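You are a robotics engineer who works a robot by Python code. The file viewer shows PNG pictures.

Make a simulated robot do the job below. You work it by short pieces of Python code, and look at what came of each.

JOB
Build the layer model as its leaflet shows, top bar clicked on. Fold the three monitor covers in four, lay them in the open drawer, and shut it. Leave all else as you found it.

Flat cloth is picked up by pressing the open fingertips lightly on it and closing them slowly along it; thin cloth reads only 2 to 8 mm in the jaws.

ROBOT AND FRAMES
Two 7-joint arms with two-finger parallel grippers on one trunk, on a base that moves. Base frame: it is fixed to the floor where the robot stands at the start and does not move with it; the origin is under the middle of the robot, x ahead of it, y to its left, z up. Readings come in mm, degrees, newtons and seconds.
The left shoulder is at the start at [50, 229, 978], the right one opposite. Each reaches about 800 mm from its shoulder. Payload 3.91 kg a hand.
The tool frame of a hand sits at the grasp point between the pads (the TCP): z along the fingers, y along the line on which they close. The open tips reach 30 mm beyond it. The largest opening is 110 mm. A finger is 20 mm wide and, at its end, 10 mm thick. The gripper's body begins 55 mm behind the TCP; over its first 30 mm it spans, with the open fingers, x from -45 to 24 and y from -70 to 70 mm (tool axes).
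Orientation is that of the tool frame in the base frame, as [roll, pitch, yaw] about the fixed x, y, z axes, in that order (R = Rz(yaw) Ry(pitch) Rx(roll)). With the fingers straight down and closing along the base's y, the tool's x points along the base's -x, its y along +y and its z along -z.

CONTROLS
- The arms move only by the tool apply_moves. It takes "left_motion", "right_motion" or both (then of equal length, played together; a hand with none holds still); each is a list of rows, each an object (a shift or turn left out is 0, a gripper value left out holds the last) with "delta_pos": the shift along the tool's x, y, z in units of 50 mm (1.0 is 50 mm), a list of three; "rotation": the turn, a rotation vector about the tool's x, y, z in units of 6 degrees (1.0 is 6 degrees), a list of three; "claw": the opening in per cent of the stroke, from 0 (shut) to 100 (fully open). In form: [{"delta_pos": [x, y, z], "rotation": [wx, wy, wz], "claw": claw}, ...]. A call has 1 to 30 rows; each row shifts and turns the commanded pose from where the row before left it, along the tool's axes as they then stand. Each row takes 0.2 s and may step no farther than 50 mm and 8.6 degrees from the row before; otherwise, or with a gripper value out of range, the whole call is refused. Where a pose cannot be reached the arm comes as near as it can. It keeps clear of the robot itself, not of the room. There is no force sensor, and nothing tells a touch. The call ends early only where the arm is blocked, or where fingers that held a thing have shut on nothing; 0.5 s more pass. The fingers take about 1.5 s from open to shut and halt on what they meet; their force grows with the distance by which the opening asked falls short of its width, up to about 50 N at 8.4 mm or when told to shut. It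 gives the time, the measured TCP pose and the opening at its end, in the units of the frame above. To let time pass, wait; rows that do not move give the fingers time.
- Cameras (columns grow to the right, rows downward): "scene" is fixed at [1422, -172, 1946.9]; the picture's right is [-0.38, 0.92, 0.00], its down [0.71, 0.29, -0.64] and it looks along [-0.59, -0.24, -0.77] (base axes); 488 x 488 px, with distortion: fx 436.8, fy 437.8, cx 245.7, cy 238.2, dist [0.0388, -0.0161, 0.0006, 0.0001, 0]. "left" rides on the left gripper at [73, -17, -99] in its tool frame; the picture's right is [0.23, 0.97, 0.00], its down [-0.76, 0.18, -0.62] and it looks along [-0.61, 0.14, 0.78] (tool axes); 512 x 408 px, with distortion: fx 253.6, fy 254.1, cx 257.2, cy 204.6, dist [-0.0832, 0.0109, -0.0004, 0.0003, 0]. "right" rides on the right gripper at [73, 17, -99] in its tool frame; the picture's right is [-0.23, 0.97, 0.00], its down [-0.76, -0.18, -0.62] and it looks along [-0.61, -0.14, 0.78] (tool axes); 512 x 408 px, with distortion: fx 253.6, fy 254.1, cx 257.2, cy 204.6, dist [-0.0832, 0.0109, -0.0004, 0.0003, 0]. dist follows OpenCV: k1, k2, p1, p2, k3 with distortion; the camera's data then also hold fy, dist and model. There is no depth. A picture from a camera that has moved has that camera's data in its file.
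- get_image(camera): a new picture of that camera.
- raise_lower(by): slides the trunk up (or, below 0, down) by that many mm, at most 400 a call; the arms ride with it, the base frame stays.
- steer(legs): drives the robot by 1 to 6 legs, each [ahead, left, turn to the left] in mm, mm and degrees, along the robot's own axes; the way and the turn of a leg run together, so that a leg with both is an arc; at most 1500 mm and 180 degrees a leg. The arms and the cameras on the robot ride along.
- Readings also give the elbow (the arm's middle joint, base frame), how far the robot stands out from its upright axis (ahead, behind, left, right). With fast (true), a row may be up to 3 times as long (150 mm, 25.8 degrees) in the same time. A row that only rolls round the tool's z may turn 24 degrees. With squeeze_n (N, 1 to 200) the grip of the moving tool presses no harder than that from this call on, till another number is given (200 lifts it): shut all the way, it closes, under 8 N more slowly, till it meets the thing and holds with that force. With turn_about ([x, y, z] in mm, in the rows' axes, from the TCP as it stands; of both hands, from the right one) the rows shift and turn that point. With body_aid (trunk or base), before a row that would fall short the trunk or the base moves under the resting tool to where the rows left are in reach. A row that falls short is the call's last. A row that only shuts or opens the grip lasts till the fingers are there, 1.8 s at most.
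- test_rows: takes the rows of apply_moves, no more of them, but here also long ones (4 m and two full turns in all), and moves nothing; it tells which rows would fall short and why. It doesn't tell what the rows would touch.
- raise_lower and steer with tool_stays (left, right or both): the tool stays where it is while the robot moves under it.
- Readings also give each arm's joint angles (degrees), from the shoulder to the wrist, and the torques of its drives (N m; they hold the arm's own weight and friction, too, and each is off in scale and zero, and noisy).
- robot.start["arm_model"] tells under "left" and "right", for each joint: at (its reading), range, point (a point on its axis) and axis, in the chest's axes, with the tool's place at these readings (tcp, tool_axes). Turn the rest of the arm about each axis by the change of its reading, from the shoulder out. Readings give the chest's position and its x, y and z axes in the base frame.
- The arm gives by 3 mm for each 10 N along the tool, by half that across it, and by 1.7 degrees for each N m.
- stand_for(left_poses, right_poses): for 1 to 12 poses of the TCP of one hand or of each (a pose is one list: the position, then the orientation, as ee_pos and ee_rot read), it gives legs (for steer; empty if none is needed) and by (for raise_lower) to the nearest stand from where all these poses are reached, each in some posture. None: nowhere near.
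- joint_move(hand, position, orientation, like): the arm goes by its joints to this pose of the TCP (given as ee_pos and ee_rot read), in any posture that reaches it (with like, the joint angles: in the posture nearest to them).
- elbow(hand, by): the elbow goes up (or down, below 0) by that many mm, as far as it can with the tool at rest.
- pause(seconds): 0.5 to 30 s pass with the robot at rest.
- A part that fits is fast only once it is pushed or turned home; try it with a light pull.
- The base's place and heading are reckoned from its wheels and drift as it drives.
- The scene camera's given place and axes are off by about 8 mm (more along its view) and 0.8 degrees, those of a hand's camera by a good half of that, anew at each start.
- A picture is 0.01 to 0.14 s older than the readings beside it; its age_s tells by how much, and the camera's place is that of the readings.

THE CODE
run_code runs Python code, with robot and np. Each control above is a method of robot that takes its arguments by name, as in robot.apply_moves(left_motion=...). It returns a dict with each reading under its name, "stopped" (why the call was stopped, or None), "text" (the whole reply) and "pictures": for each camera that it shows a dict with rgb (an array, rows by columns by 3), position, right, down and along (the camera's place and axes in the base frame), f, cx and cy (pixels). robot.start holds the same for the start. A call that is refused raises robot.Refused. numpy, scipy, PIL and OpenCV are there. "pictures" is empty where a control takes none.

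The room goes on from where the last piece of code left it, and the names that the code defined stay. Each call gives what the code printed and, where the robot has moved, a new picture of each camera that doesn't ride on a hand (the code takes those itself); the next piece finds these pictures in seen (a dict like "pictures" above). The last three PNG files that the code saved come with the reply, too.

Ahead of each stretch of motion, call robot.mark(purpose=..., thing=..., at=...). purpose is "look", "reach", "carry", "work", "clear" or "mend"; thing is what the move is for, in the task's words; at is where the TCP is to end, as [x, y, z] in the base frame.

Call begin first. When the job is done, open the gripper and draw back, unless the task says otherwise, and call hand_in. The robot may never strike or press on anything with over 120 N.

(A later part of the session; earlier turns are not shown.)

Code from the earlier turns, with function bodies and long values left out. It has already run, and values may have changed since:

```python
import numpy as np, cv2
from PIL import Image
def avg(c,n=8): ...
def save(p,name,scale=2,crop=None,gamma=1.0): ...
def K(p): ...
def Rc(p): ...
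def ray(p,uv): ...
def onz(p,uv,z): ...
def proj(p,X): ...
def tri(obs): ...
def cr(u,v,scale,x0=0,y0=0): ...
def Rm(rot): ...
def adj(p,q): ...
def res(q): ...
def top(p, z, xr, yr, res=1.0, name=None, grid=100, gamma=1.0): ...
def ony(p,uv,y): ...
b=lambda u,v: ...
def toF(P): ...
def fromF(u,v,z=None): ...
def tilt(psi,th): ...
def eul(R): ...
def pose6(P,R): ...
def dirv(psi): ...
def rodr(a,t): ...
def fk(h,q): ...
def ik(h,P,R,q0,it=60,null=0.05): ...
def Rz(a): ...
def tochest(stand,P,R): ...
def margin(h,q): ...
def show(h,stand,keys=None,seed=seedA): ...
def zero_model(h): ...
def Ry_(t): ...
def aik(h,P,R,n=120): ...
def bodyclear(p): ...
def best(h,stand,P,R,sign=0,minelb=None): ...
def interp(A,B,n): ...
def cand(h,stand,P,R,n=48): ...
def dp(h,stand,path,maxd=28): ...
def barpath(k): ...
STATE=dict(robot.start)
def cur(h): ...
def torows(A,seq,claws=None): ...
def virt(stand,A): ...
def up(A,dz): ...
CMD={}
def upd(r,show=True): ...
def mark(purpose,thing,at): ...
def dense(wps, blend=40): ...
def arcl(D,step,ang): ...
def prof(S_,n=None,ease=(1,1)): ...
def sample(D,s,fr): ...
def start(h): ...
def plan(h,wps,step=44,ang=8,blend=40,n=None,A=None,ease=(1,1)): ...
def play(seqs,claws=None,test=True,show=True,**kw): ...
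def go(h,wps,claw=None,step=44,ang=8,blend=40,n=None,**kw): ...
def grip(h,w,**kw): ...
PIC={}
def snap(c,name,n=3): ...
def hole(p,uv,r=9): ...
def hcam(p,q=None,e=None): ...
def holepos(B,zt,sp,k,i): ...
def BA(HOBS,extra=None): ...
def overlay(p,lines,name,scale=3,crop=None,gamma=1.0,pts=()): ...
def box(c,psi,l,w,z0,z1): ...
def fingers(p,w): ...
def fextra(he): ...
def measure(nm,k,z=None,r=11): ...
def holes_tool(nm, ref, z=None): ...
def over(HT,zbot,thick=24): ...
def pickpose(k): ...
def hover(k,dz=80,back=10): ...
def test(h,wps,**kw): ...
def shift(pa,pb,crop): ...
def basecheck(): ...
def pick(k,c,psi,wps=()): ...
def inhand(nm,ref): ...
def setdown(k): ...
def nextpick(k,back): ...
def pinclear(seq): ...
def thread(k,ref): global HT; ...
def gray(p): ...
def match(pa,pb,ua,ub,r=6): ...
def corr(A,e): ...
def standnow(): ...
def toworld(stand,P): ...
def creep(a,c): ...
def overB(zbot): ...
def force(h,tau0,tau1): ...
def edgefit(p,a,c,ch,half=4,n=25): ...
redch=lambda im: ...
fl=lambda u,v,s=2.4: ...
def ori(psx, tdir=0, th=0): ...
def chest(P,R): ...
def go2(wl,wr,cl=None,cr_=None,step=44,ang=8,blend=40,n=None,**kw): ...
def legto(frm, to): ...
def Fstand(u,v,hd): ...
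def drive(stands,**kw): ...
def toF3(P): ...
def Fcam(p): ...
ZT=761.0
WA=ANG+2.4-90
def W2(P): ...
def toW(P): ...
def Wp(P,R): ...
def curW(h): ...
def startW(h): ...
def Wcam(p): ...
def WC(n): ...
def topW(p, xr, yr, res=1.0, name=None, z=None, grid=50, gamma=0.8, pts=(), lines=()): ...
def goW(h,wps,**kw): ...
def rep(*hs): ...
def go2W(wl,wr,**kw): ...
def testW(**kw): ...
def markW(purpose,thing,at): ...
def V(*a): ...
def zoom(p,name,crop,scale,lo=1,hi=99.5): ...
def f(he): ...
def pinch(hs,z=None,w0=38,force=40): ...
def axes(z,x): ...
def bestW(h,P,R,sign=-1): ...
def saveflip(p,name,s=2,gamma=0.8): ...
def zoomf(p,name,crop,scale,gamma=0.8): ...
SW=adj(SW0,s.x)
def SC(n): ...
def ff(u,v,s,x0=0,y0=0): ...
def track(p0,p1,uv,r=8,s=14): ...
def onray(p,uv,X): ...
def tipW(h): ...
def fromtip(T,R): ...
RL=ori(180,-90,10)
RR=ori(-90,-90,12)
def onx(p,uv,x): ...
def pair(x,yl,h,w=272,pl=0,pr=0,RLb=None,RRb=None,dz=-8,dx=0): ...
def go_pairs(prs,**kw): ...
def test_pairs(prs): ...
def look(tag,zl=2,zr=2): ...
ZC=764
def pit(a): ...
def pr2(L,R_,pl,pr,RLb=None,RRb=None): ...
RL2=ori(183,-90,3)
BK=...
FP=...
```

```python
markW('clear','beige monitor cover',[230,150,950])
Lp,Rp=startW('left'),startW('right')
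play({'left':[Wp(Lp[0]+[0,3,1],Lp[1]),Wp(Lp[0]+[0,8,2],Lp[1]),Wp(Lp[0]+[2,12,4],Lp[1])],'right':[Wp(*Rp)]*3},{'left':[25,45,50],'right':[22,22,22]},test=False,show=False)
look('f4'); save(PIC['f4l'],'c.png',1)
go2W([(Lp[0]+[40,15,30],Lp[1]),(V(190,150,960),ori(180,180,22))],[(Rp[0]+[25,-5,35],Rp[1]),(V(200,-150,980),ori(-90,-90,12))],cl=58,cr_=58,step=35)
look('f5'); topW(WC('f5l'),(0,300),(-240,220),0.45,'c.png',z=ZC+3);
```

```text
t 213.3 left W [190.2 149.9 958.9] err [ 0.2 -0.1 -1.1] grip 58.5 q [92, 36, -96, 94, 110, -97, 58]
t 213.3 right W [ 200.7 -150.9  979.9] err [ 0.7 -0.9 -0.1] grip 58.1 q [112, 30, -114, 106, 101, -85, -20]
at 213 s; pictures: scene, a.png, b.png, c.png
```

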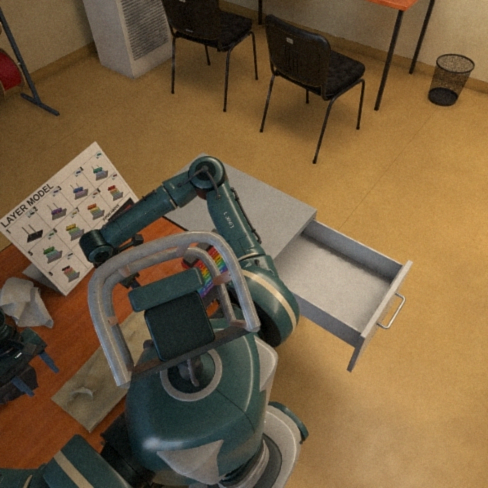

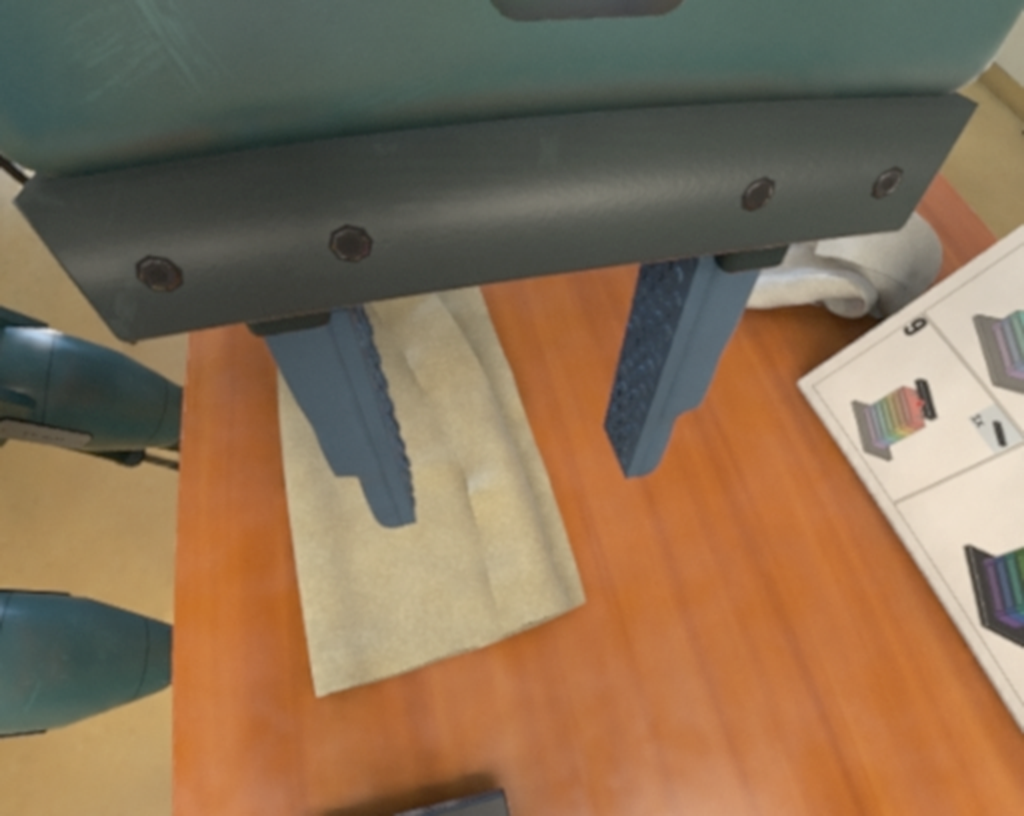

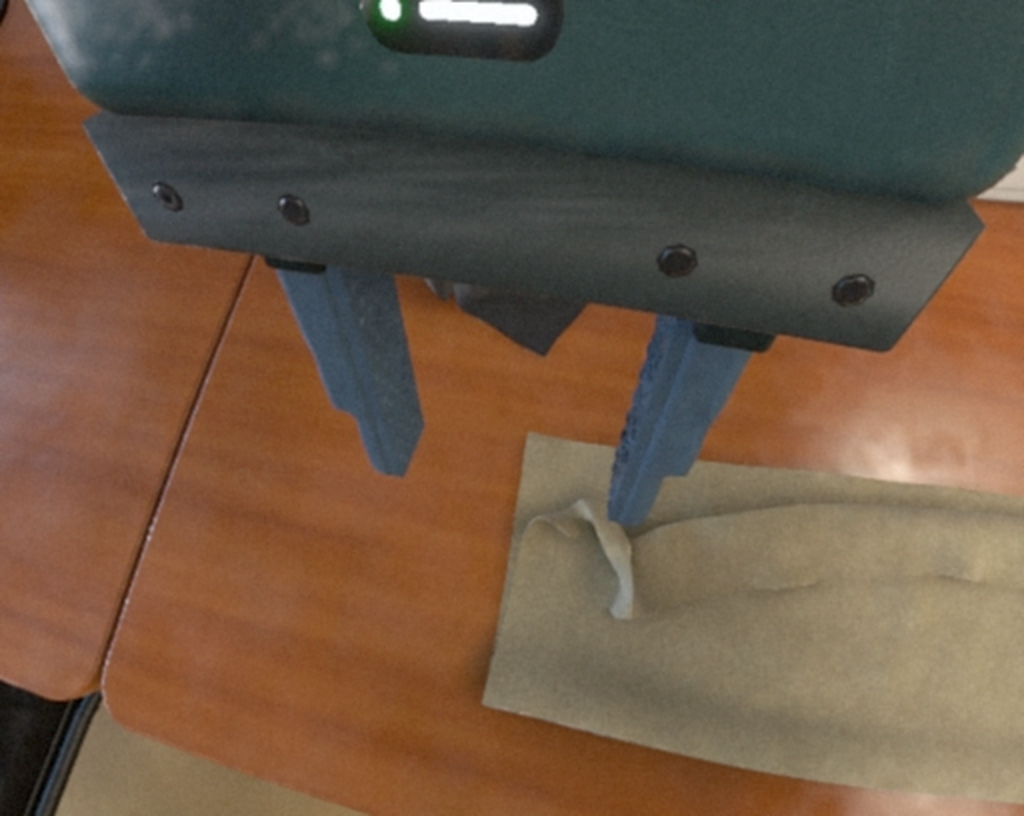

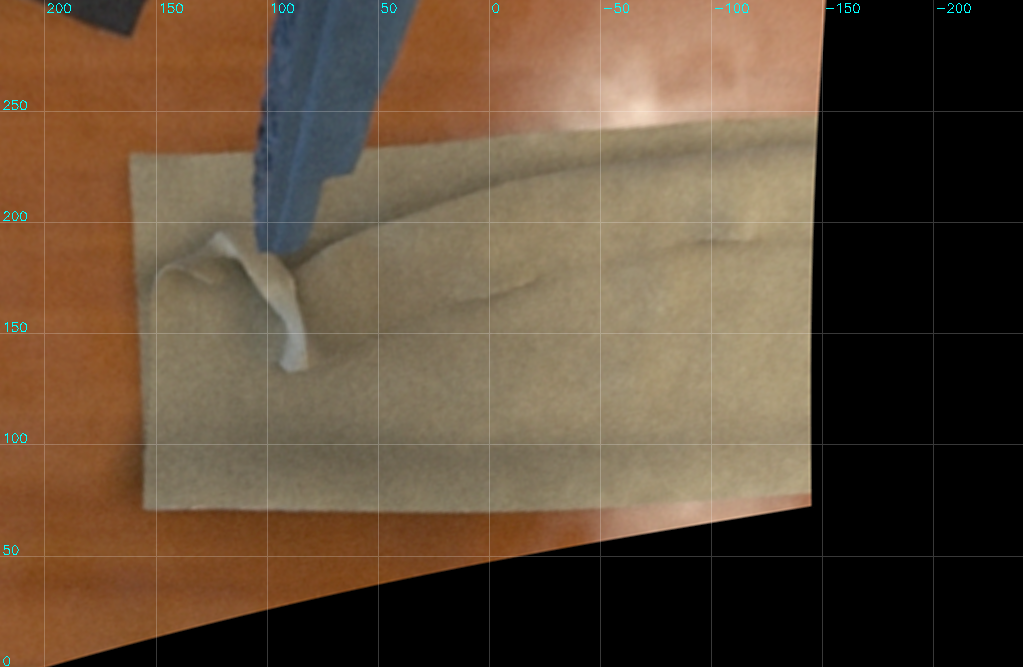

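```python
pl=snap('left','f5l',12); pr=snap('right','f5r',8); ps=snap('scene','f5s',12)
def zoomc(p,name,crop,scale,flip=True,lo=1,hi=99.7):
    q=dict(p,rgb=p['rgb'][::-1,::-1]) if flip else p; zoom(q,name,crop,scale,lo,hi)
zoomc(pl,'a.png',(235,210,400,365),7); zoom(ps,'b.png',(45,345,135,440),10); zoomc(pr,'c.png',(130,135,310,360),4.5)
```

```text
at 213 s; pictures: a.png, b.png, c.png
```

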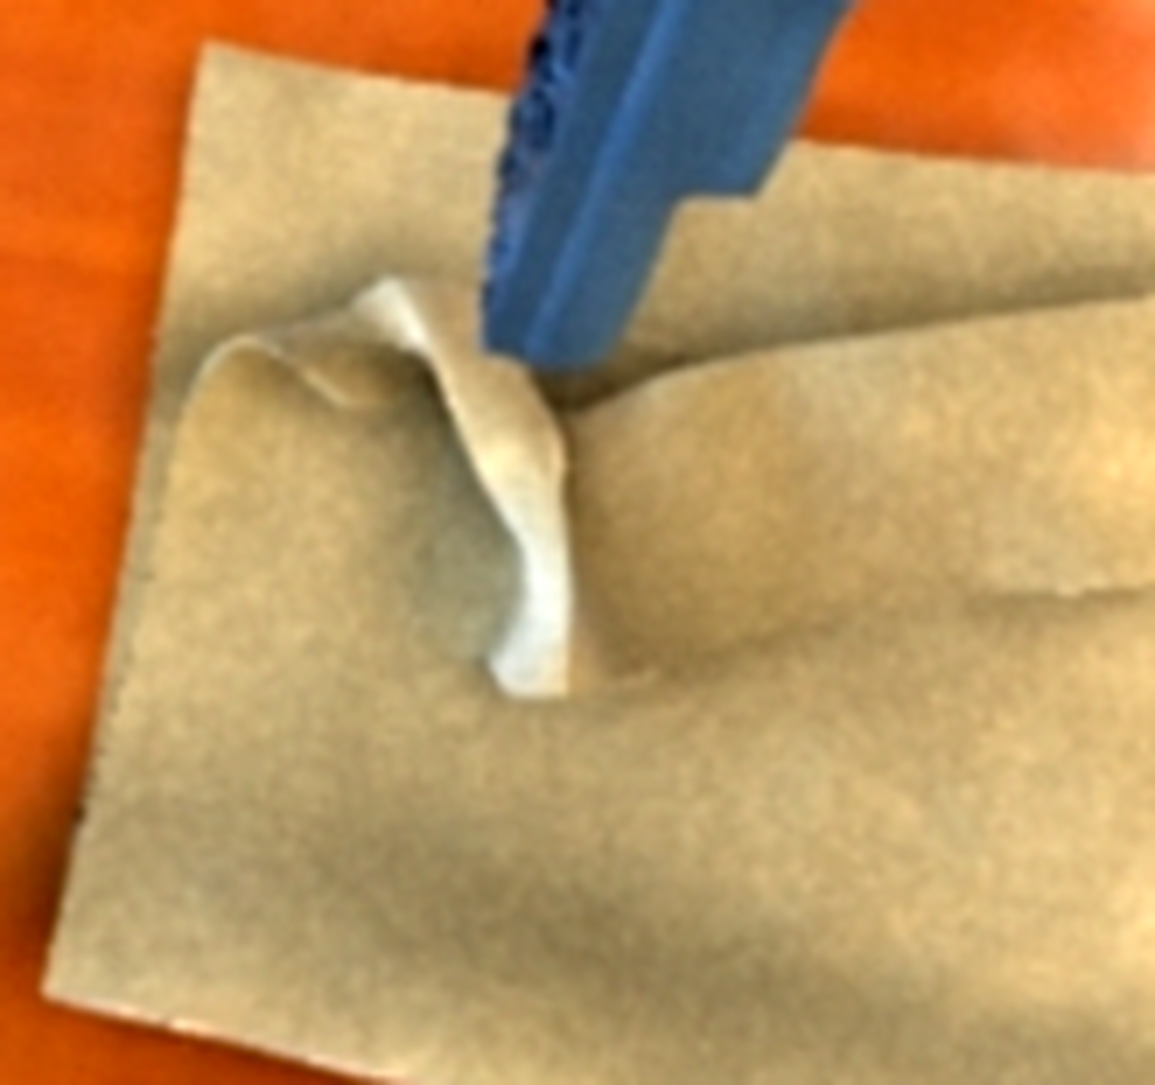

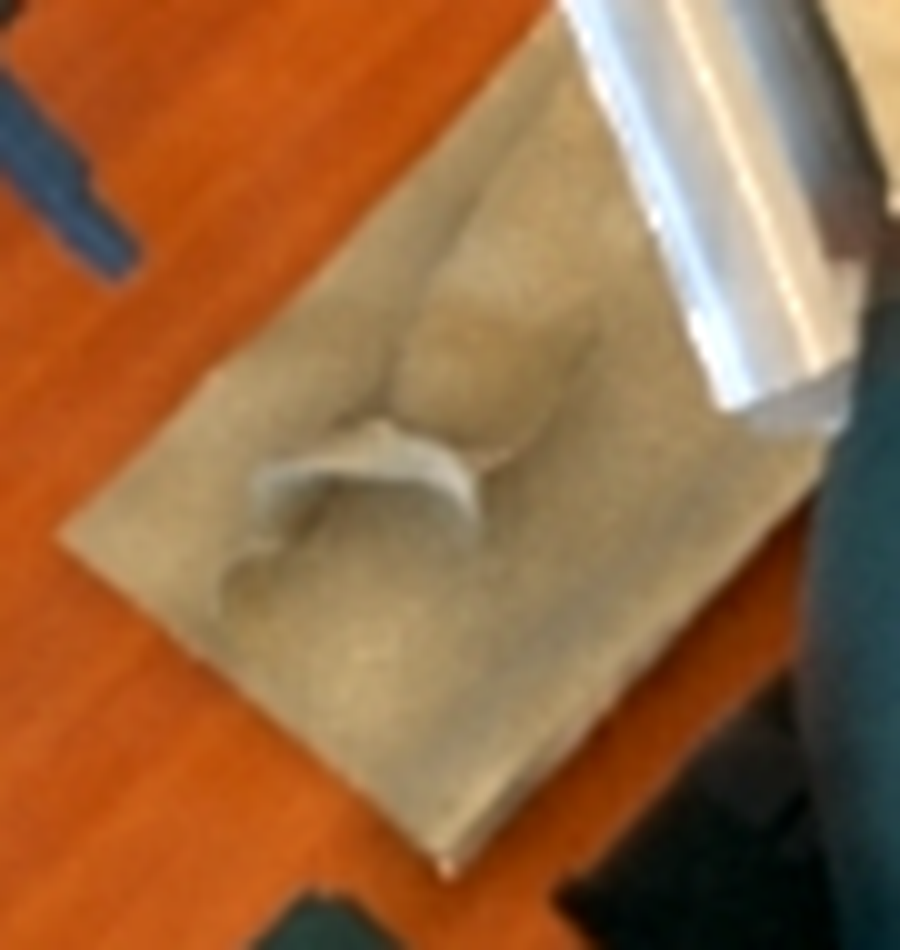

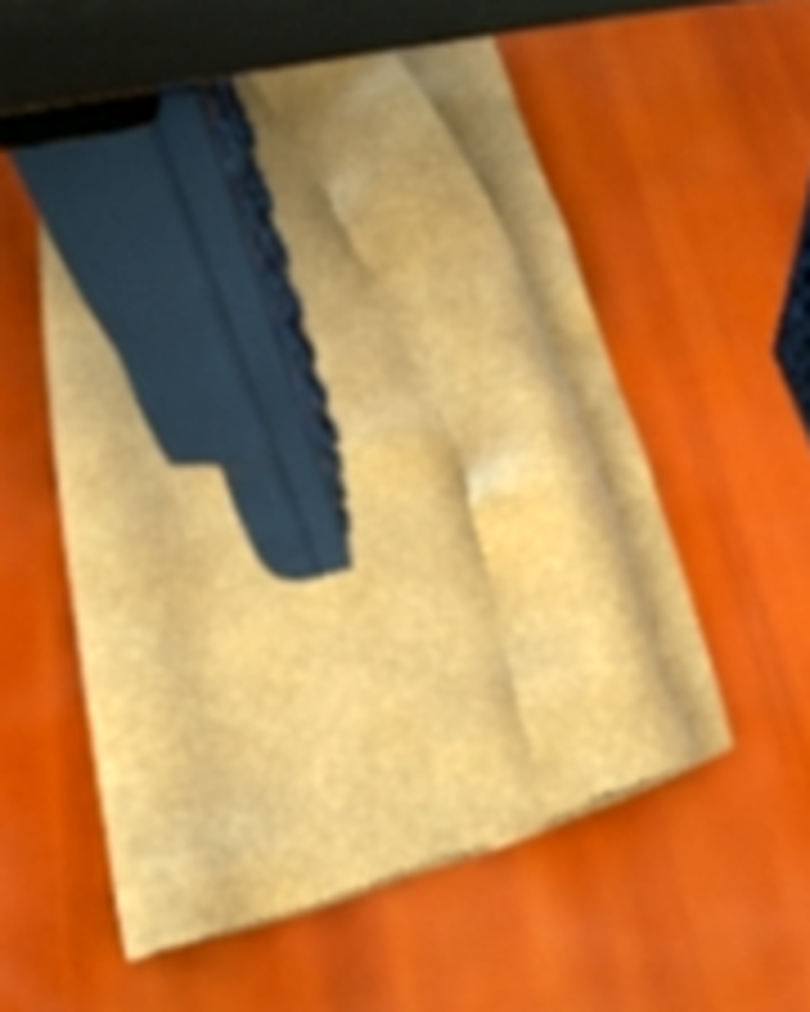

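```python
def topz(p,xr,yr,res,z,grid=50):
    im=topW(p,xr,yr,res,None,z,grid,1.0).astype(float); l,h=np.percentile(im,2),np.percentile(im,99); return (np.clip((im-l)/(h-l),0,1)*255).astype(np.uint8)
a=topz(SC('f5s'),(50,280),(-220,190),0.45,766); c=topz(WC('f5l'),(50,280),(-220,190),0.45,766); d=topz(WC('f5r'),(50,280),(-220,190),0.45,766)
Image.fromarray(np.concatenate([a,c,d])).save('a.png')
for nm,ql,qs in (('tip near',(530,690),(470,520)),('peak',(390,285),(262,487)),('valley',(570,410),(385,425)),('left curl',(235,345),(232,575))):
    print(nm,tri([(WC('f5l'),ff(*ql,7,235,210)),(SW,cr(*qs,10,45,345))]))
save(PIC['f4l'],'b.png',3,(130,100,400,330),0.7)
```

```text
tip near (array([135. ,  92.9, 784.9]), [array([2.9, 0.3]), array([ 0.8, -1.1])])
peak (array([194.2, 121.6, 770.3]), [array([0.1, 0. ]), array([ 0., -0.])])
valley (array([179.1,  90.1, 773.8]), [array([1.2, 0.1]), array([ 0.3, -0.5])])
left curl (array([178.1, 143.6, 777.7]), [array([-1.3, -0.5]), array([-0.6,  0.4])])
at 213 s; pictures: a.png, b.png
```

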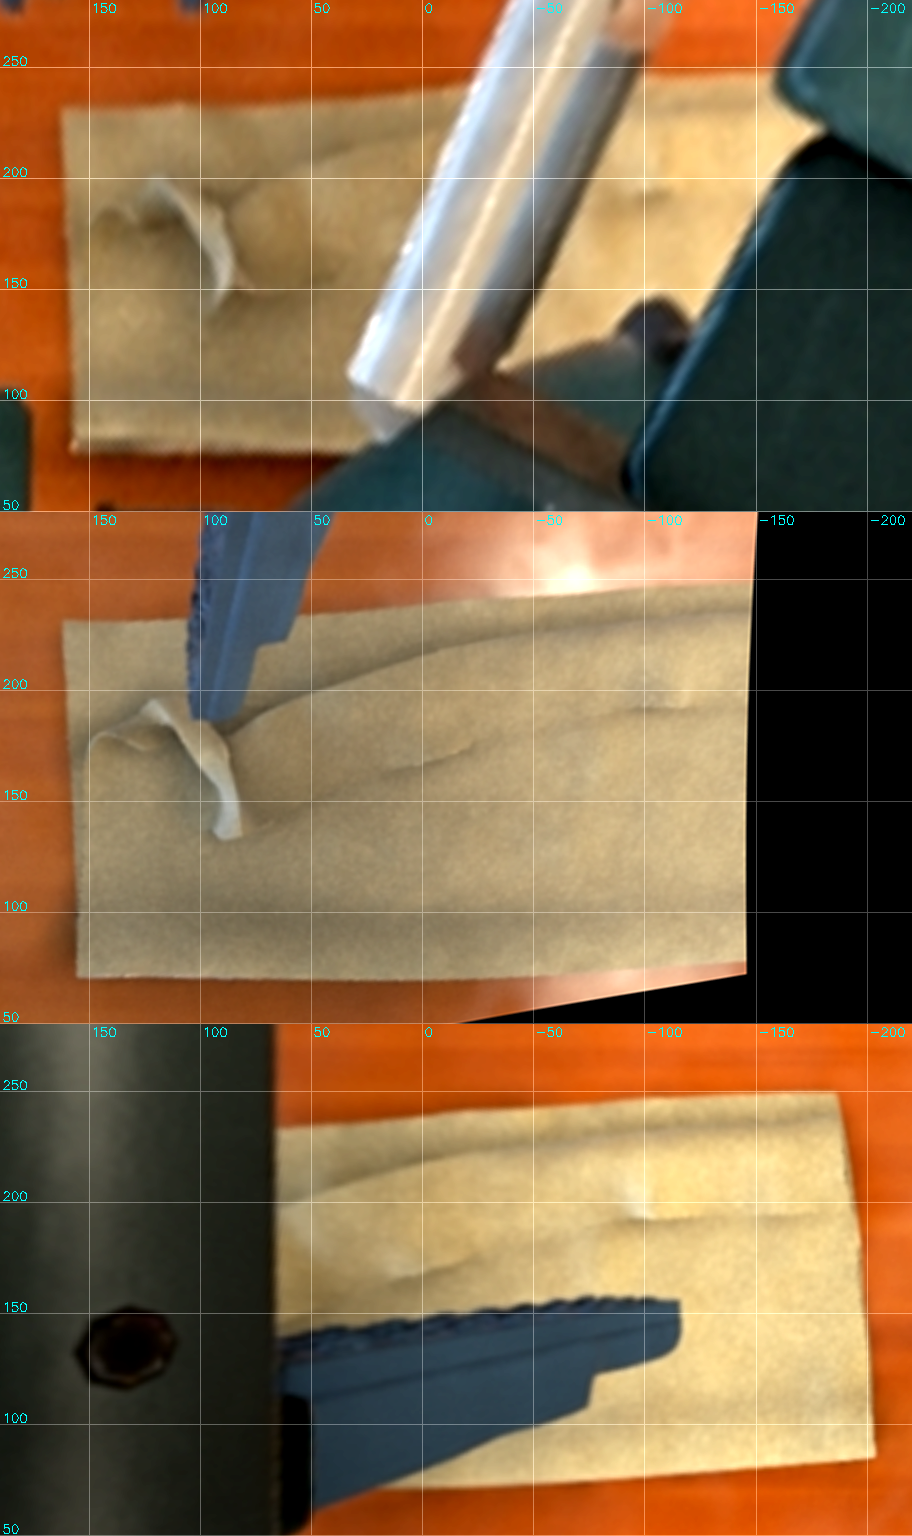

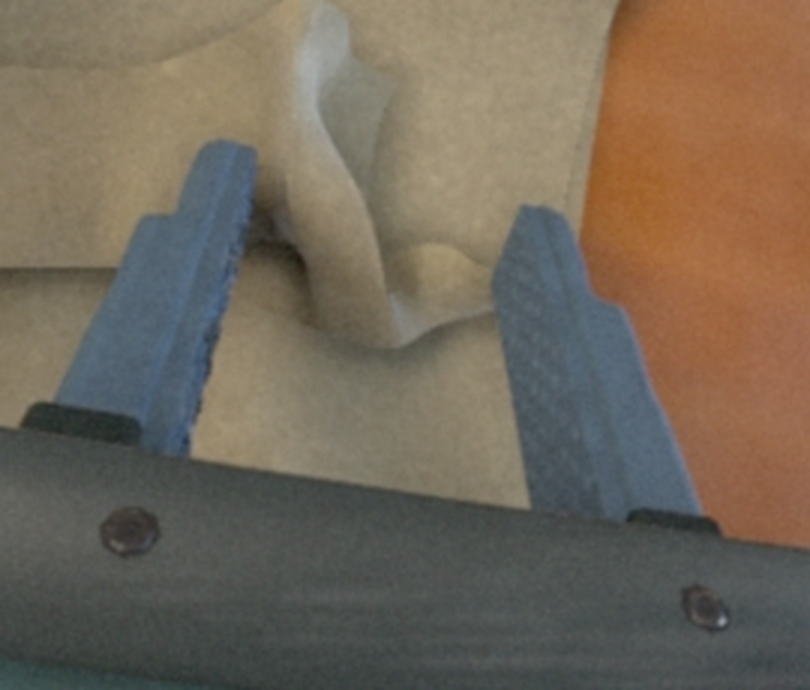

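```python
markW('mend','beige monitor cover',[205,-175,800])
go2W([(V(150,120,860),ori(150))],[(V(212,-170,845),ori(-90,90,8))],cl=40,cr_=50)
pl=snap('left','f6l',8); pr=snap('right','f6r',8)
zoomc(pr,'a.png',(60,130,360,408),3.8); zoomc(pl,'b.png',(120,130,400,380),4)
```

```text
t 215.3 left W [149.7 119.9 859.4] err [-0.3 -0.1 -0.6] grip 40.3 q [83, 38, -102, 115, 78, -78, 49]
t 215.3 right W [ 212.6 -170.8  844.8] err [ 0.6 -0.8 -0.2] grip 51.1 q [93, 42, -116, 102, 92, -60, -32]
at 215 s; pictures: scene, a.png, b.png
```

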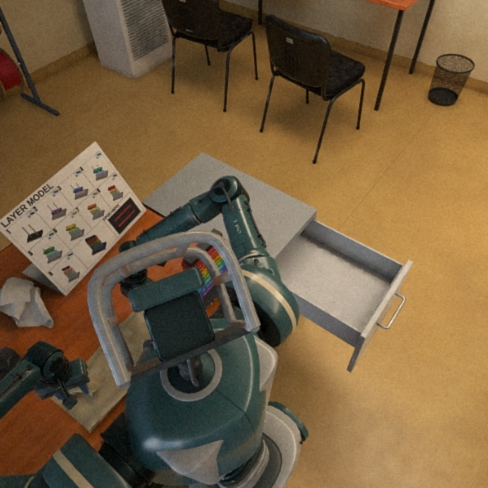

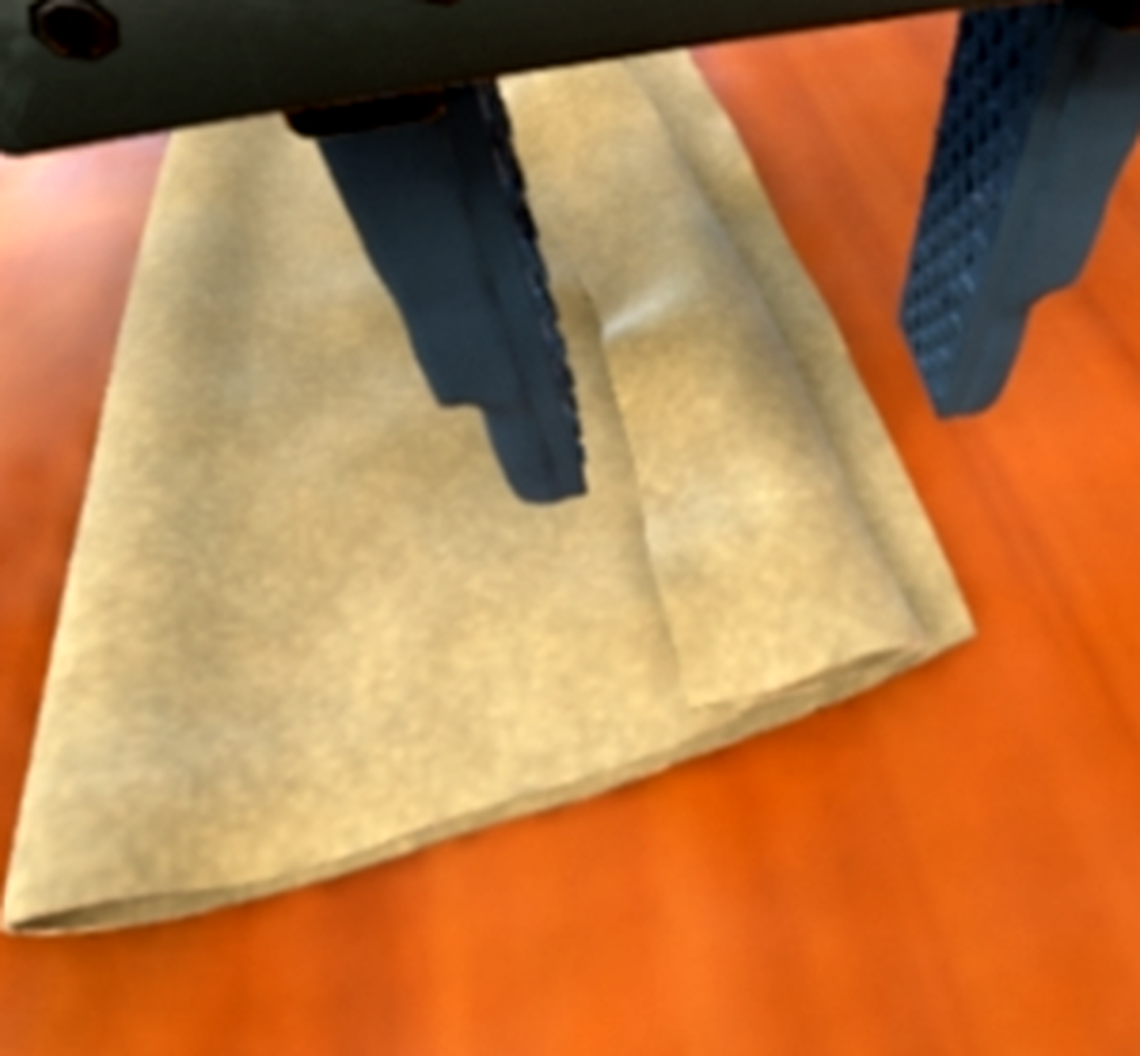

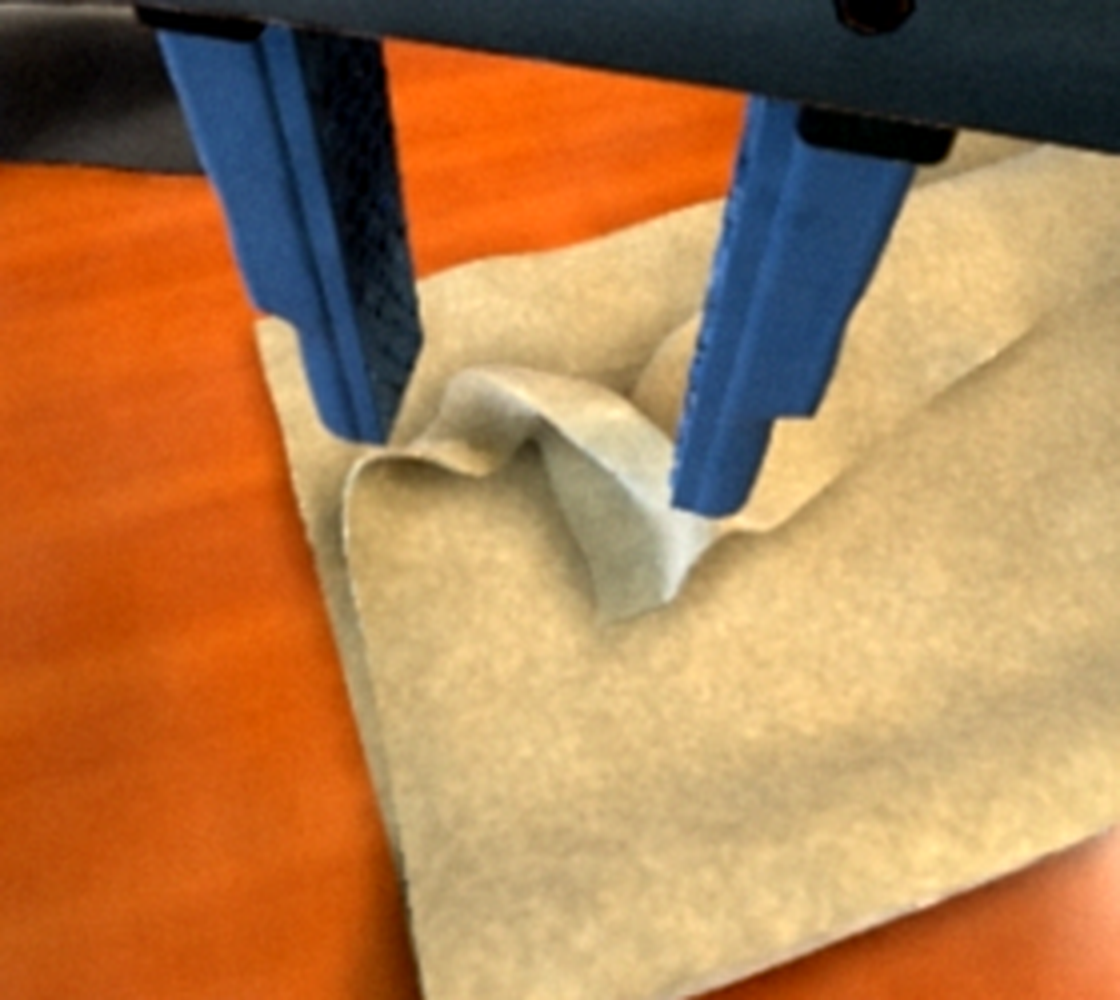

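```python
for nm,q6,q5 in (('crest near',(668,598),(505,692)),('tip',(600,622),(405,612)),('side kink',(540,415),(425,350)),('far peak',(490,372),(390,283))):
    print(nm,tri([(WC('f6l'),ff(*q6,4,120,130)),(WC('f5l'),ff(*q5,7,235,210))]))
print('B',onz(WC('f6r'),ff(690,708,3.8,60,130),771),'hem fold',onz(WC('f6r'),ff(915,645,3.8,60,130),770),'C',onz(WC('f6r'),ff(975,632,3.8,60,130),764),'fold',onz(WC('f6r'),ff(5,925,3.8,60,130),768))
markW('mend','beige monitor cover',[152,93,805])
goW('left',[(V(152,93,835),ori(180)),(V(152,93,804),ori(180))],claw=36,step=25,blend=15)
pl=snap('left','f7l',4); zoomc(pl,'a.png',(150,130,380,340),4)
```

```text
crest near (array([134.7,  95.9, 780.1]), [array([-4.2,  0.3]), array([2.6, 1.4])])
tip (array([141.6, 108.8, 760.1]), [array([ 0.1, -0. ]), array([-0., -0.])])
side kink (array([183.5, 111.3, 774.7]), [array([ 3.3, -0.2]), array([-2.2, -1.1])])
far peak (array([192.6, 119.4, 781.3]), [array([ 3.1, -0.2]), array([-2.1, -0.9])])
B [ 195.2 -191.9  771. ] hem fold [ 235.4 -190.   770. ] C [ 248.4 -187.8  764. ] fold [  84.  -202.5  768. ]
t 217.1 left W [151.7  93.4 802.6] err [-0.3  0.4 -1.4] grip 36.3 q [76, 32, -103, 108, 72, -75, 81]
at 217 s; pictures: scene, a.png
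```

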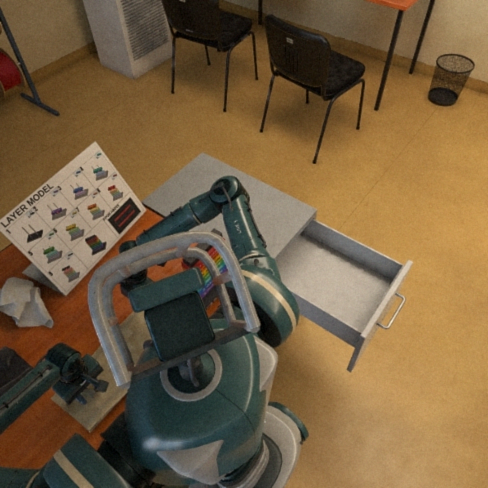

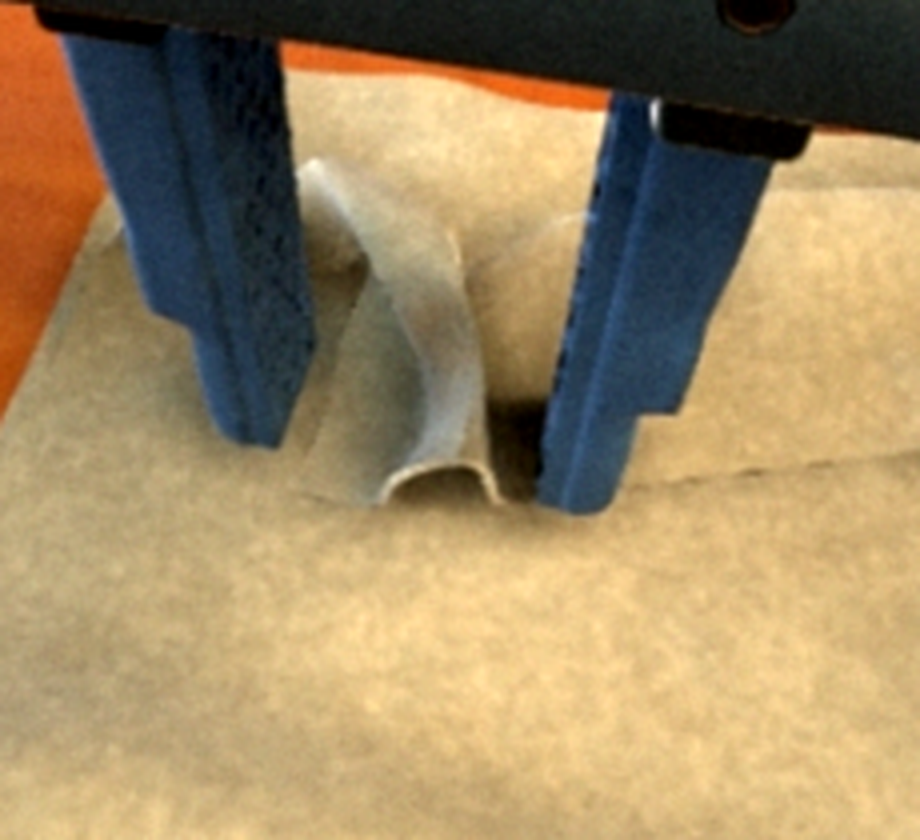

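```python
P,R=startW('left'); A=Wp(P-[0,0,1.5],R)
play({'left':[A]},{'left':0},test=False,show=False,squeeze_n=6); rep('left')
if STATE['left_grip_width']>1:
    goW('left',[(P+[-8,5,35],R)],step=20,squeeze_n=10)
pl=snap('left','f7l',3); saveflip(pl,'a.png')
```

```text
t 218.3 left W [151.6  93.5 801.3] err [-0.4  0.5 -1.2] grip 22.6 q [76, 32, -103, 108, 71, -75, 81]
t 219.9 left W [144.   98.2 838.4] err [-0.   0.2 -0.6] grip 3.0 q [79, 34, -100, 114, 74, -78, 82]
at 220 s; pictures: scene, a.png
```

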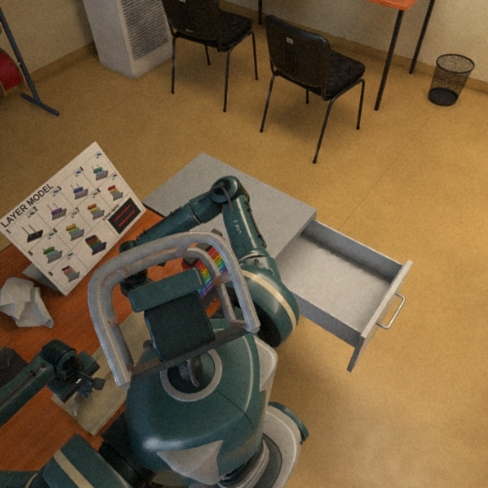

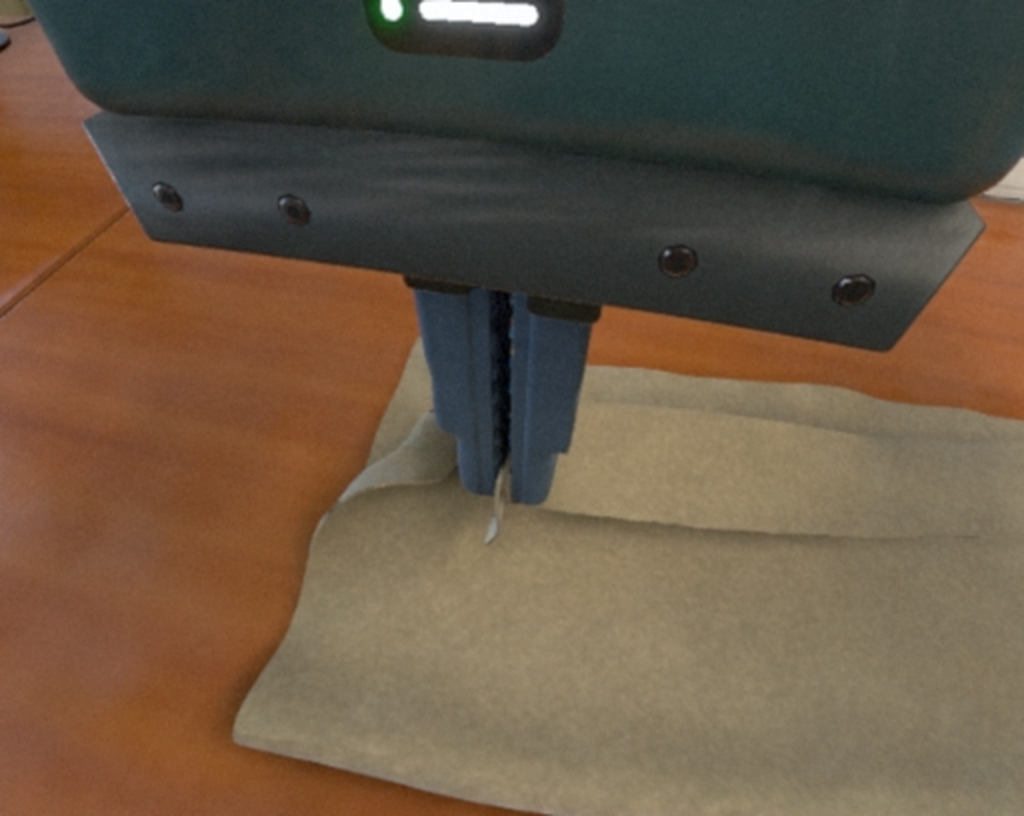

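```python
La=(V(60,215,945),ori(140,180,12)); Ra=(V(212,100,880),ori(0,90,10))
print(testW(left=[(V(110,140,900),ori(170)),La],right=[(V(230,-60,900),ori(-45)),Ra]),bestW('right',*Ra))
go2W([(V(110,140,900),ori(170)),La],[(V(230,-60,900),ori(-45)),Ra],cr_=50,step=35)
pr=snap('right','g1r',4); pl=snap('left','g1l',2); save(pr,'a.png',2,None,0.8); saveflip(pl,'b.png'); topW(WC('g1r'),(50,300),(-50,260),0.3,'c.png',z=ZC,grid=20);
```

```text
every row is in reach (24, [79, 1, -91, 78, 82, -77, -104])
t 223.3 left W [ 59.8 215.1 943.8] err [-0.2  0.1 -1.2] grip 3.0 q [91, 62, -95, 133, 98, -90, 31]
t 223.3 right W [212.9  99.8 879.7] err [ 0.9 -0.2 -0.3] grip 51.1 q [90, 0, -106, 78, 96, -65, -104]
at 223 s; pictures: scene, a.png, b.png, c.png
```

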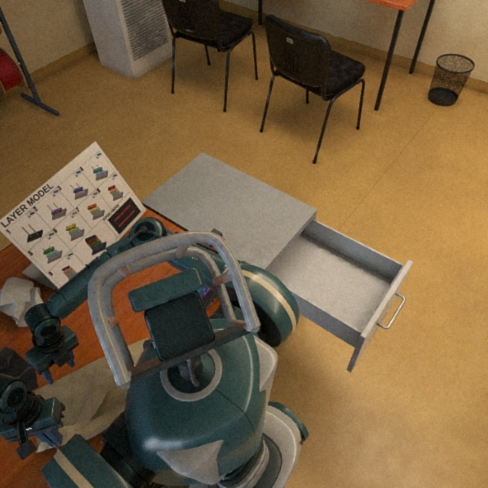

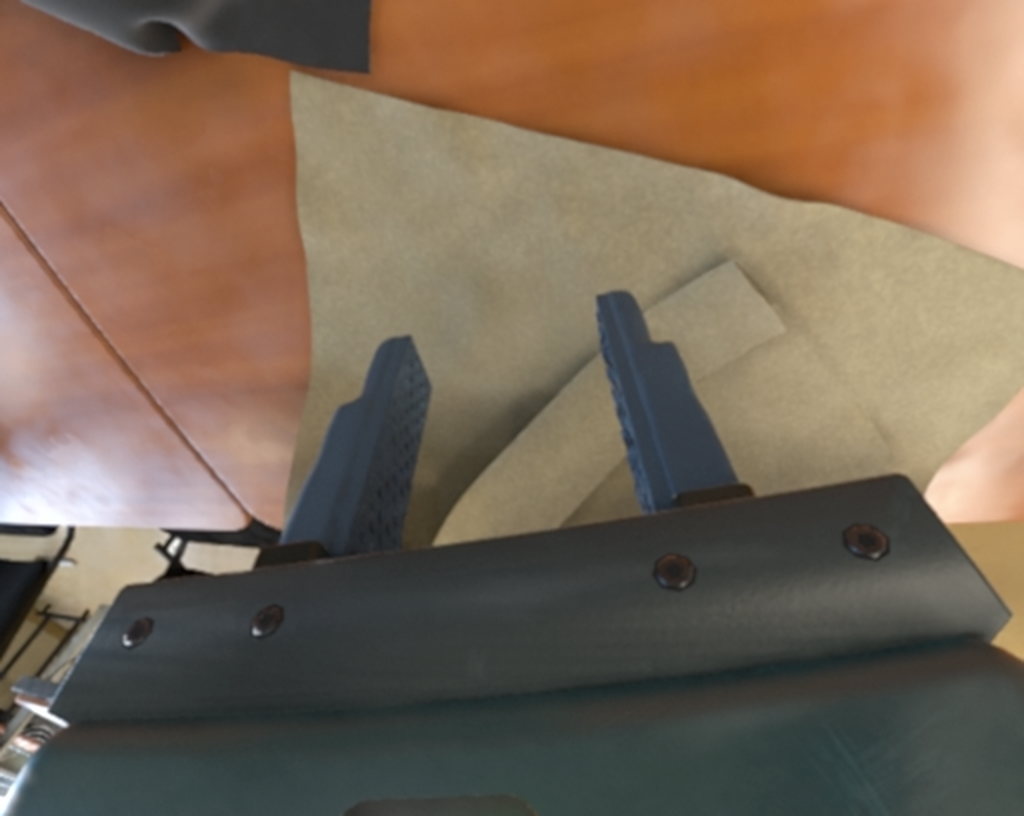

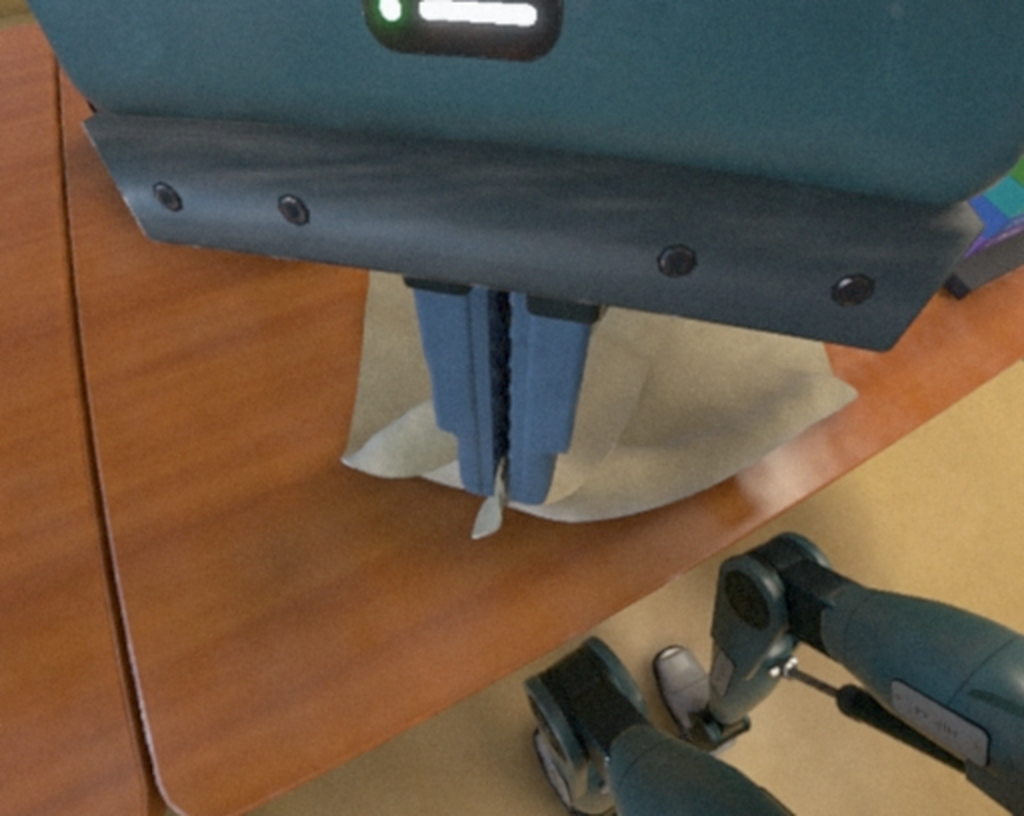

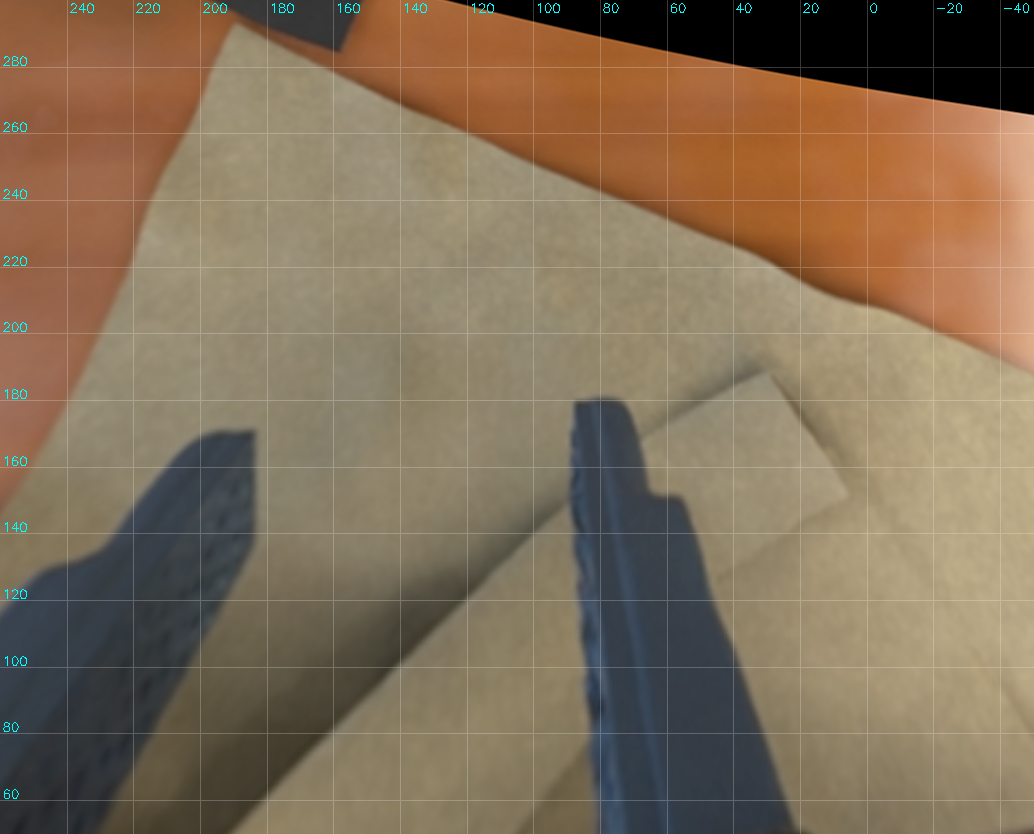

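```python
D_=V(293,190,0); c=D_+26*dirv(157)+32*dirv(-113)
for th in (0,15,25,35):
    for roll in (0,4):
        R=rodr(dirv(-23),np.radians(roll))@ori(-23,-23,th); G=fromtip((c[0],c[1],764+10*np.sin(np.radians(th))),R)
        print(th,roll,R[:,2].round(2).tolist(),bestW('right',*G),testW(right=[G])[:100])
```

```text
0 0 [0.0, 0.0, -1.0] (-99, None) right hand would fall short: row 1 (row 1: joint 2 at its end (1 is at the shoulder); short by 21.0 
0 4 [0.03, 0.06, -1.0] (-4, [69, -27, -89, 26, 73, -74, -102]) right hand would fall short: row 1 (row 1: joint 2 at its end (1 is at the shoulder); short by 8.0 m
15 0 [0.24, -0.1, -0.97] (-7, [66, -30, -90, 32, 53, -79, -91]) right hand would fall short: row 1 (row 1: joint 2 at its end (1 is at the shoulder); short by 16.0 
15 4 [0.26, -0.04, -0.96] (-1, [65, -24, -90, 42, 52, -77, -86]) right hand would fall short: row 1 (row 1: joint 2 at its end (1 is at the shoulder); short by 4.0 m
25 0 [0.39, -0.17, -0.91] (-7, [63, -30, -90, 38, 39, -82, -84]) right hand would fall short: row 1 (row 1: joint 2 at its end (1 is at the shoulder); short by 18.0 
25 4 [0.41, -0.11, -0.9] (-2, [62, -25, -90, 46, 38, -81, -79]) right hand would fall short: row 1 (row 1: joint 2 at its end (1 is at the shoulder); short by 6.0 m
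35 0 [0.53, -0.22, -0.82] (-8, [57, -31, -89, 39, 23, -85, -80]) right hand would fall short: row 1 (row 1: the arm would meet the other arm; short by 25.0 mm and 9.
35 4 [0.55, -0.17, -0.82] (-4, [57, -27, -89, 46, 22, -84, -76]) right hand would fall short: row 1 (row 1: the arm would meet the other arm; short by 25.0 mm and 9.
at 223 s; pictures: scene
```

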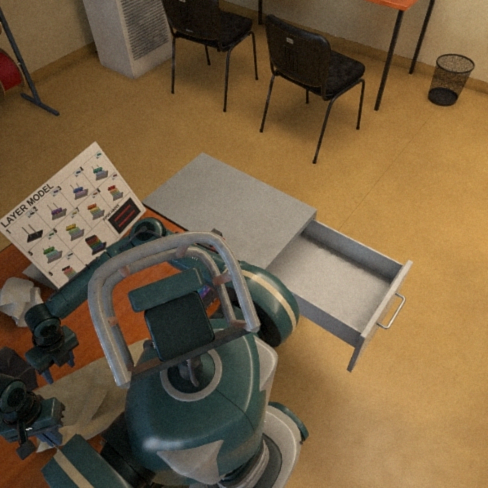

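```python
r=robot.steer(legs=[[0,100,0]],tool_stays='left'); upd(r,False); CMD.clear(); print(r['stopped']); sn=standnow(); print('robot in W',toW([*sn[:2],sn[3]]),sn[2]-WA); rep('left','right')
pr=snap('right','g2r',4); topW(WC('g2r'),(150,350),(60,300),0.25,'a.png',z=ZC,grid=20);
```

```text
None
robot in W [-230.1   98.9 1150.6] -0.37850271762484056
t 226.2 left W [ 59.5 215.2 944.3] err [0. 0. 0.] grip 3.0 q [90, 41, -94, 129, 99, -87, 48]
t 226.2 right W [212.8 199.5 879.9] err [0. 0. 0.] grip 51.1 q [90, 0, -106, 78, 96, -65, -104]
at 226 s; pictures: scene, a.png
```

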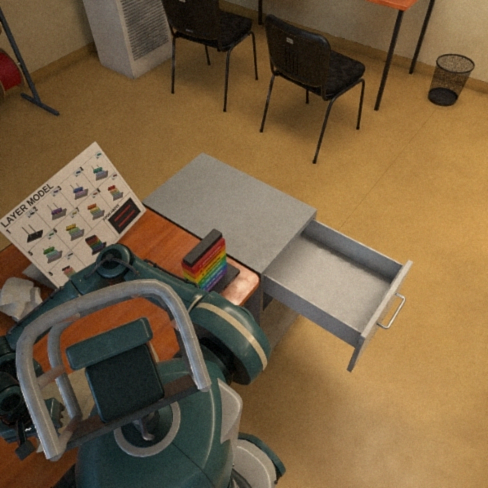

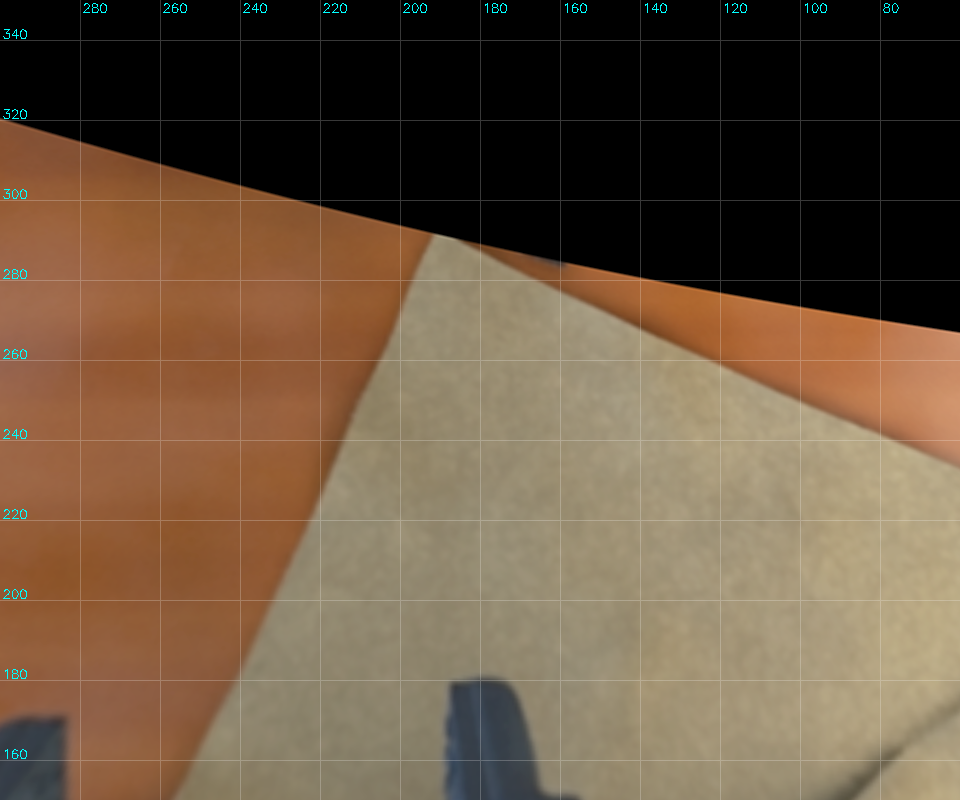

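```python
look('k0')
rep('left','right')
```

```text
t 226.2 left W [ 59.5 215.2 944.3] err [0. 0. 0.] grip 3.0 q [90, 41, -94, 129, 99, -87, 48]
t 226.2 right W [212.8 199.5 879.9] err [0. 0. 0.] grip 51.1 q [90, 0, -106, 78, 96, -65, -104]
at 226 s; pictures: a.png, b.png, c.png
```

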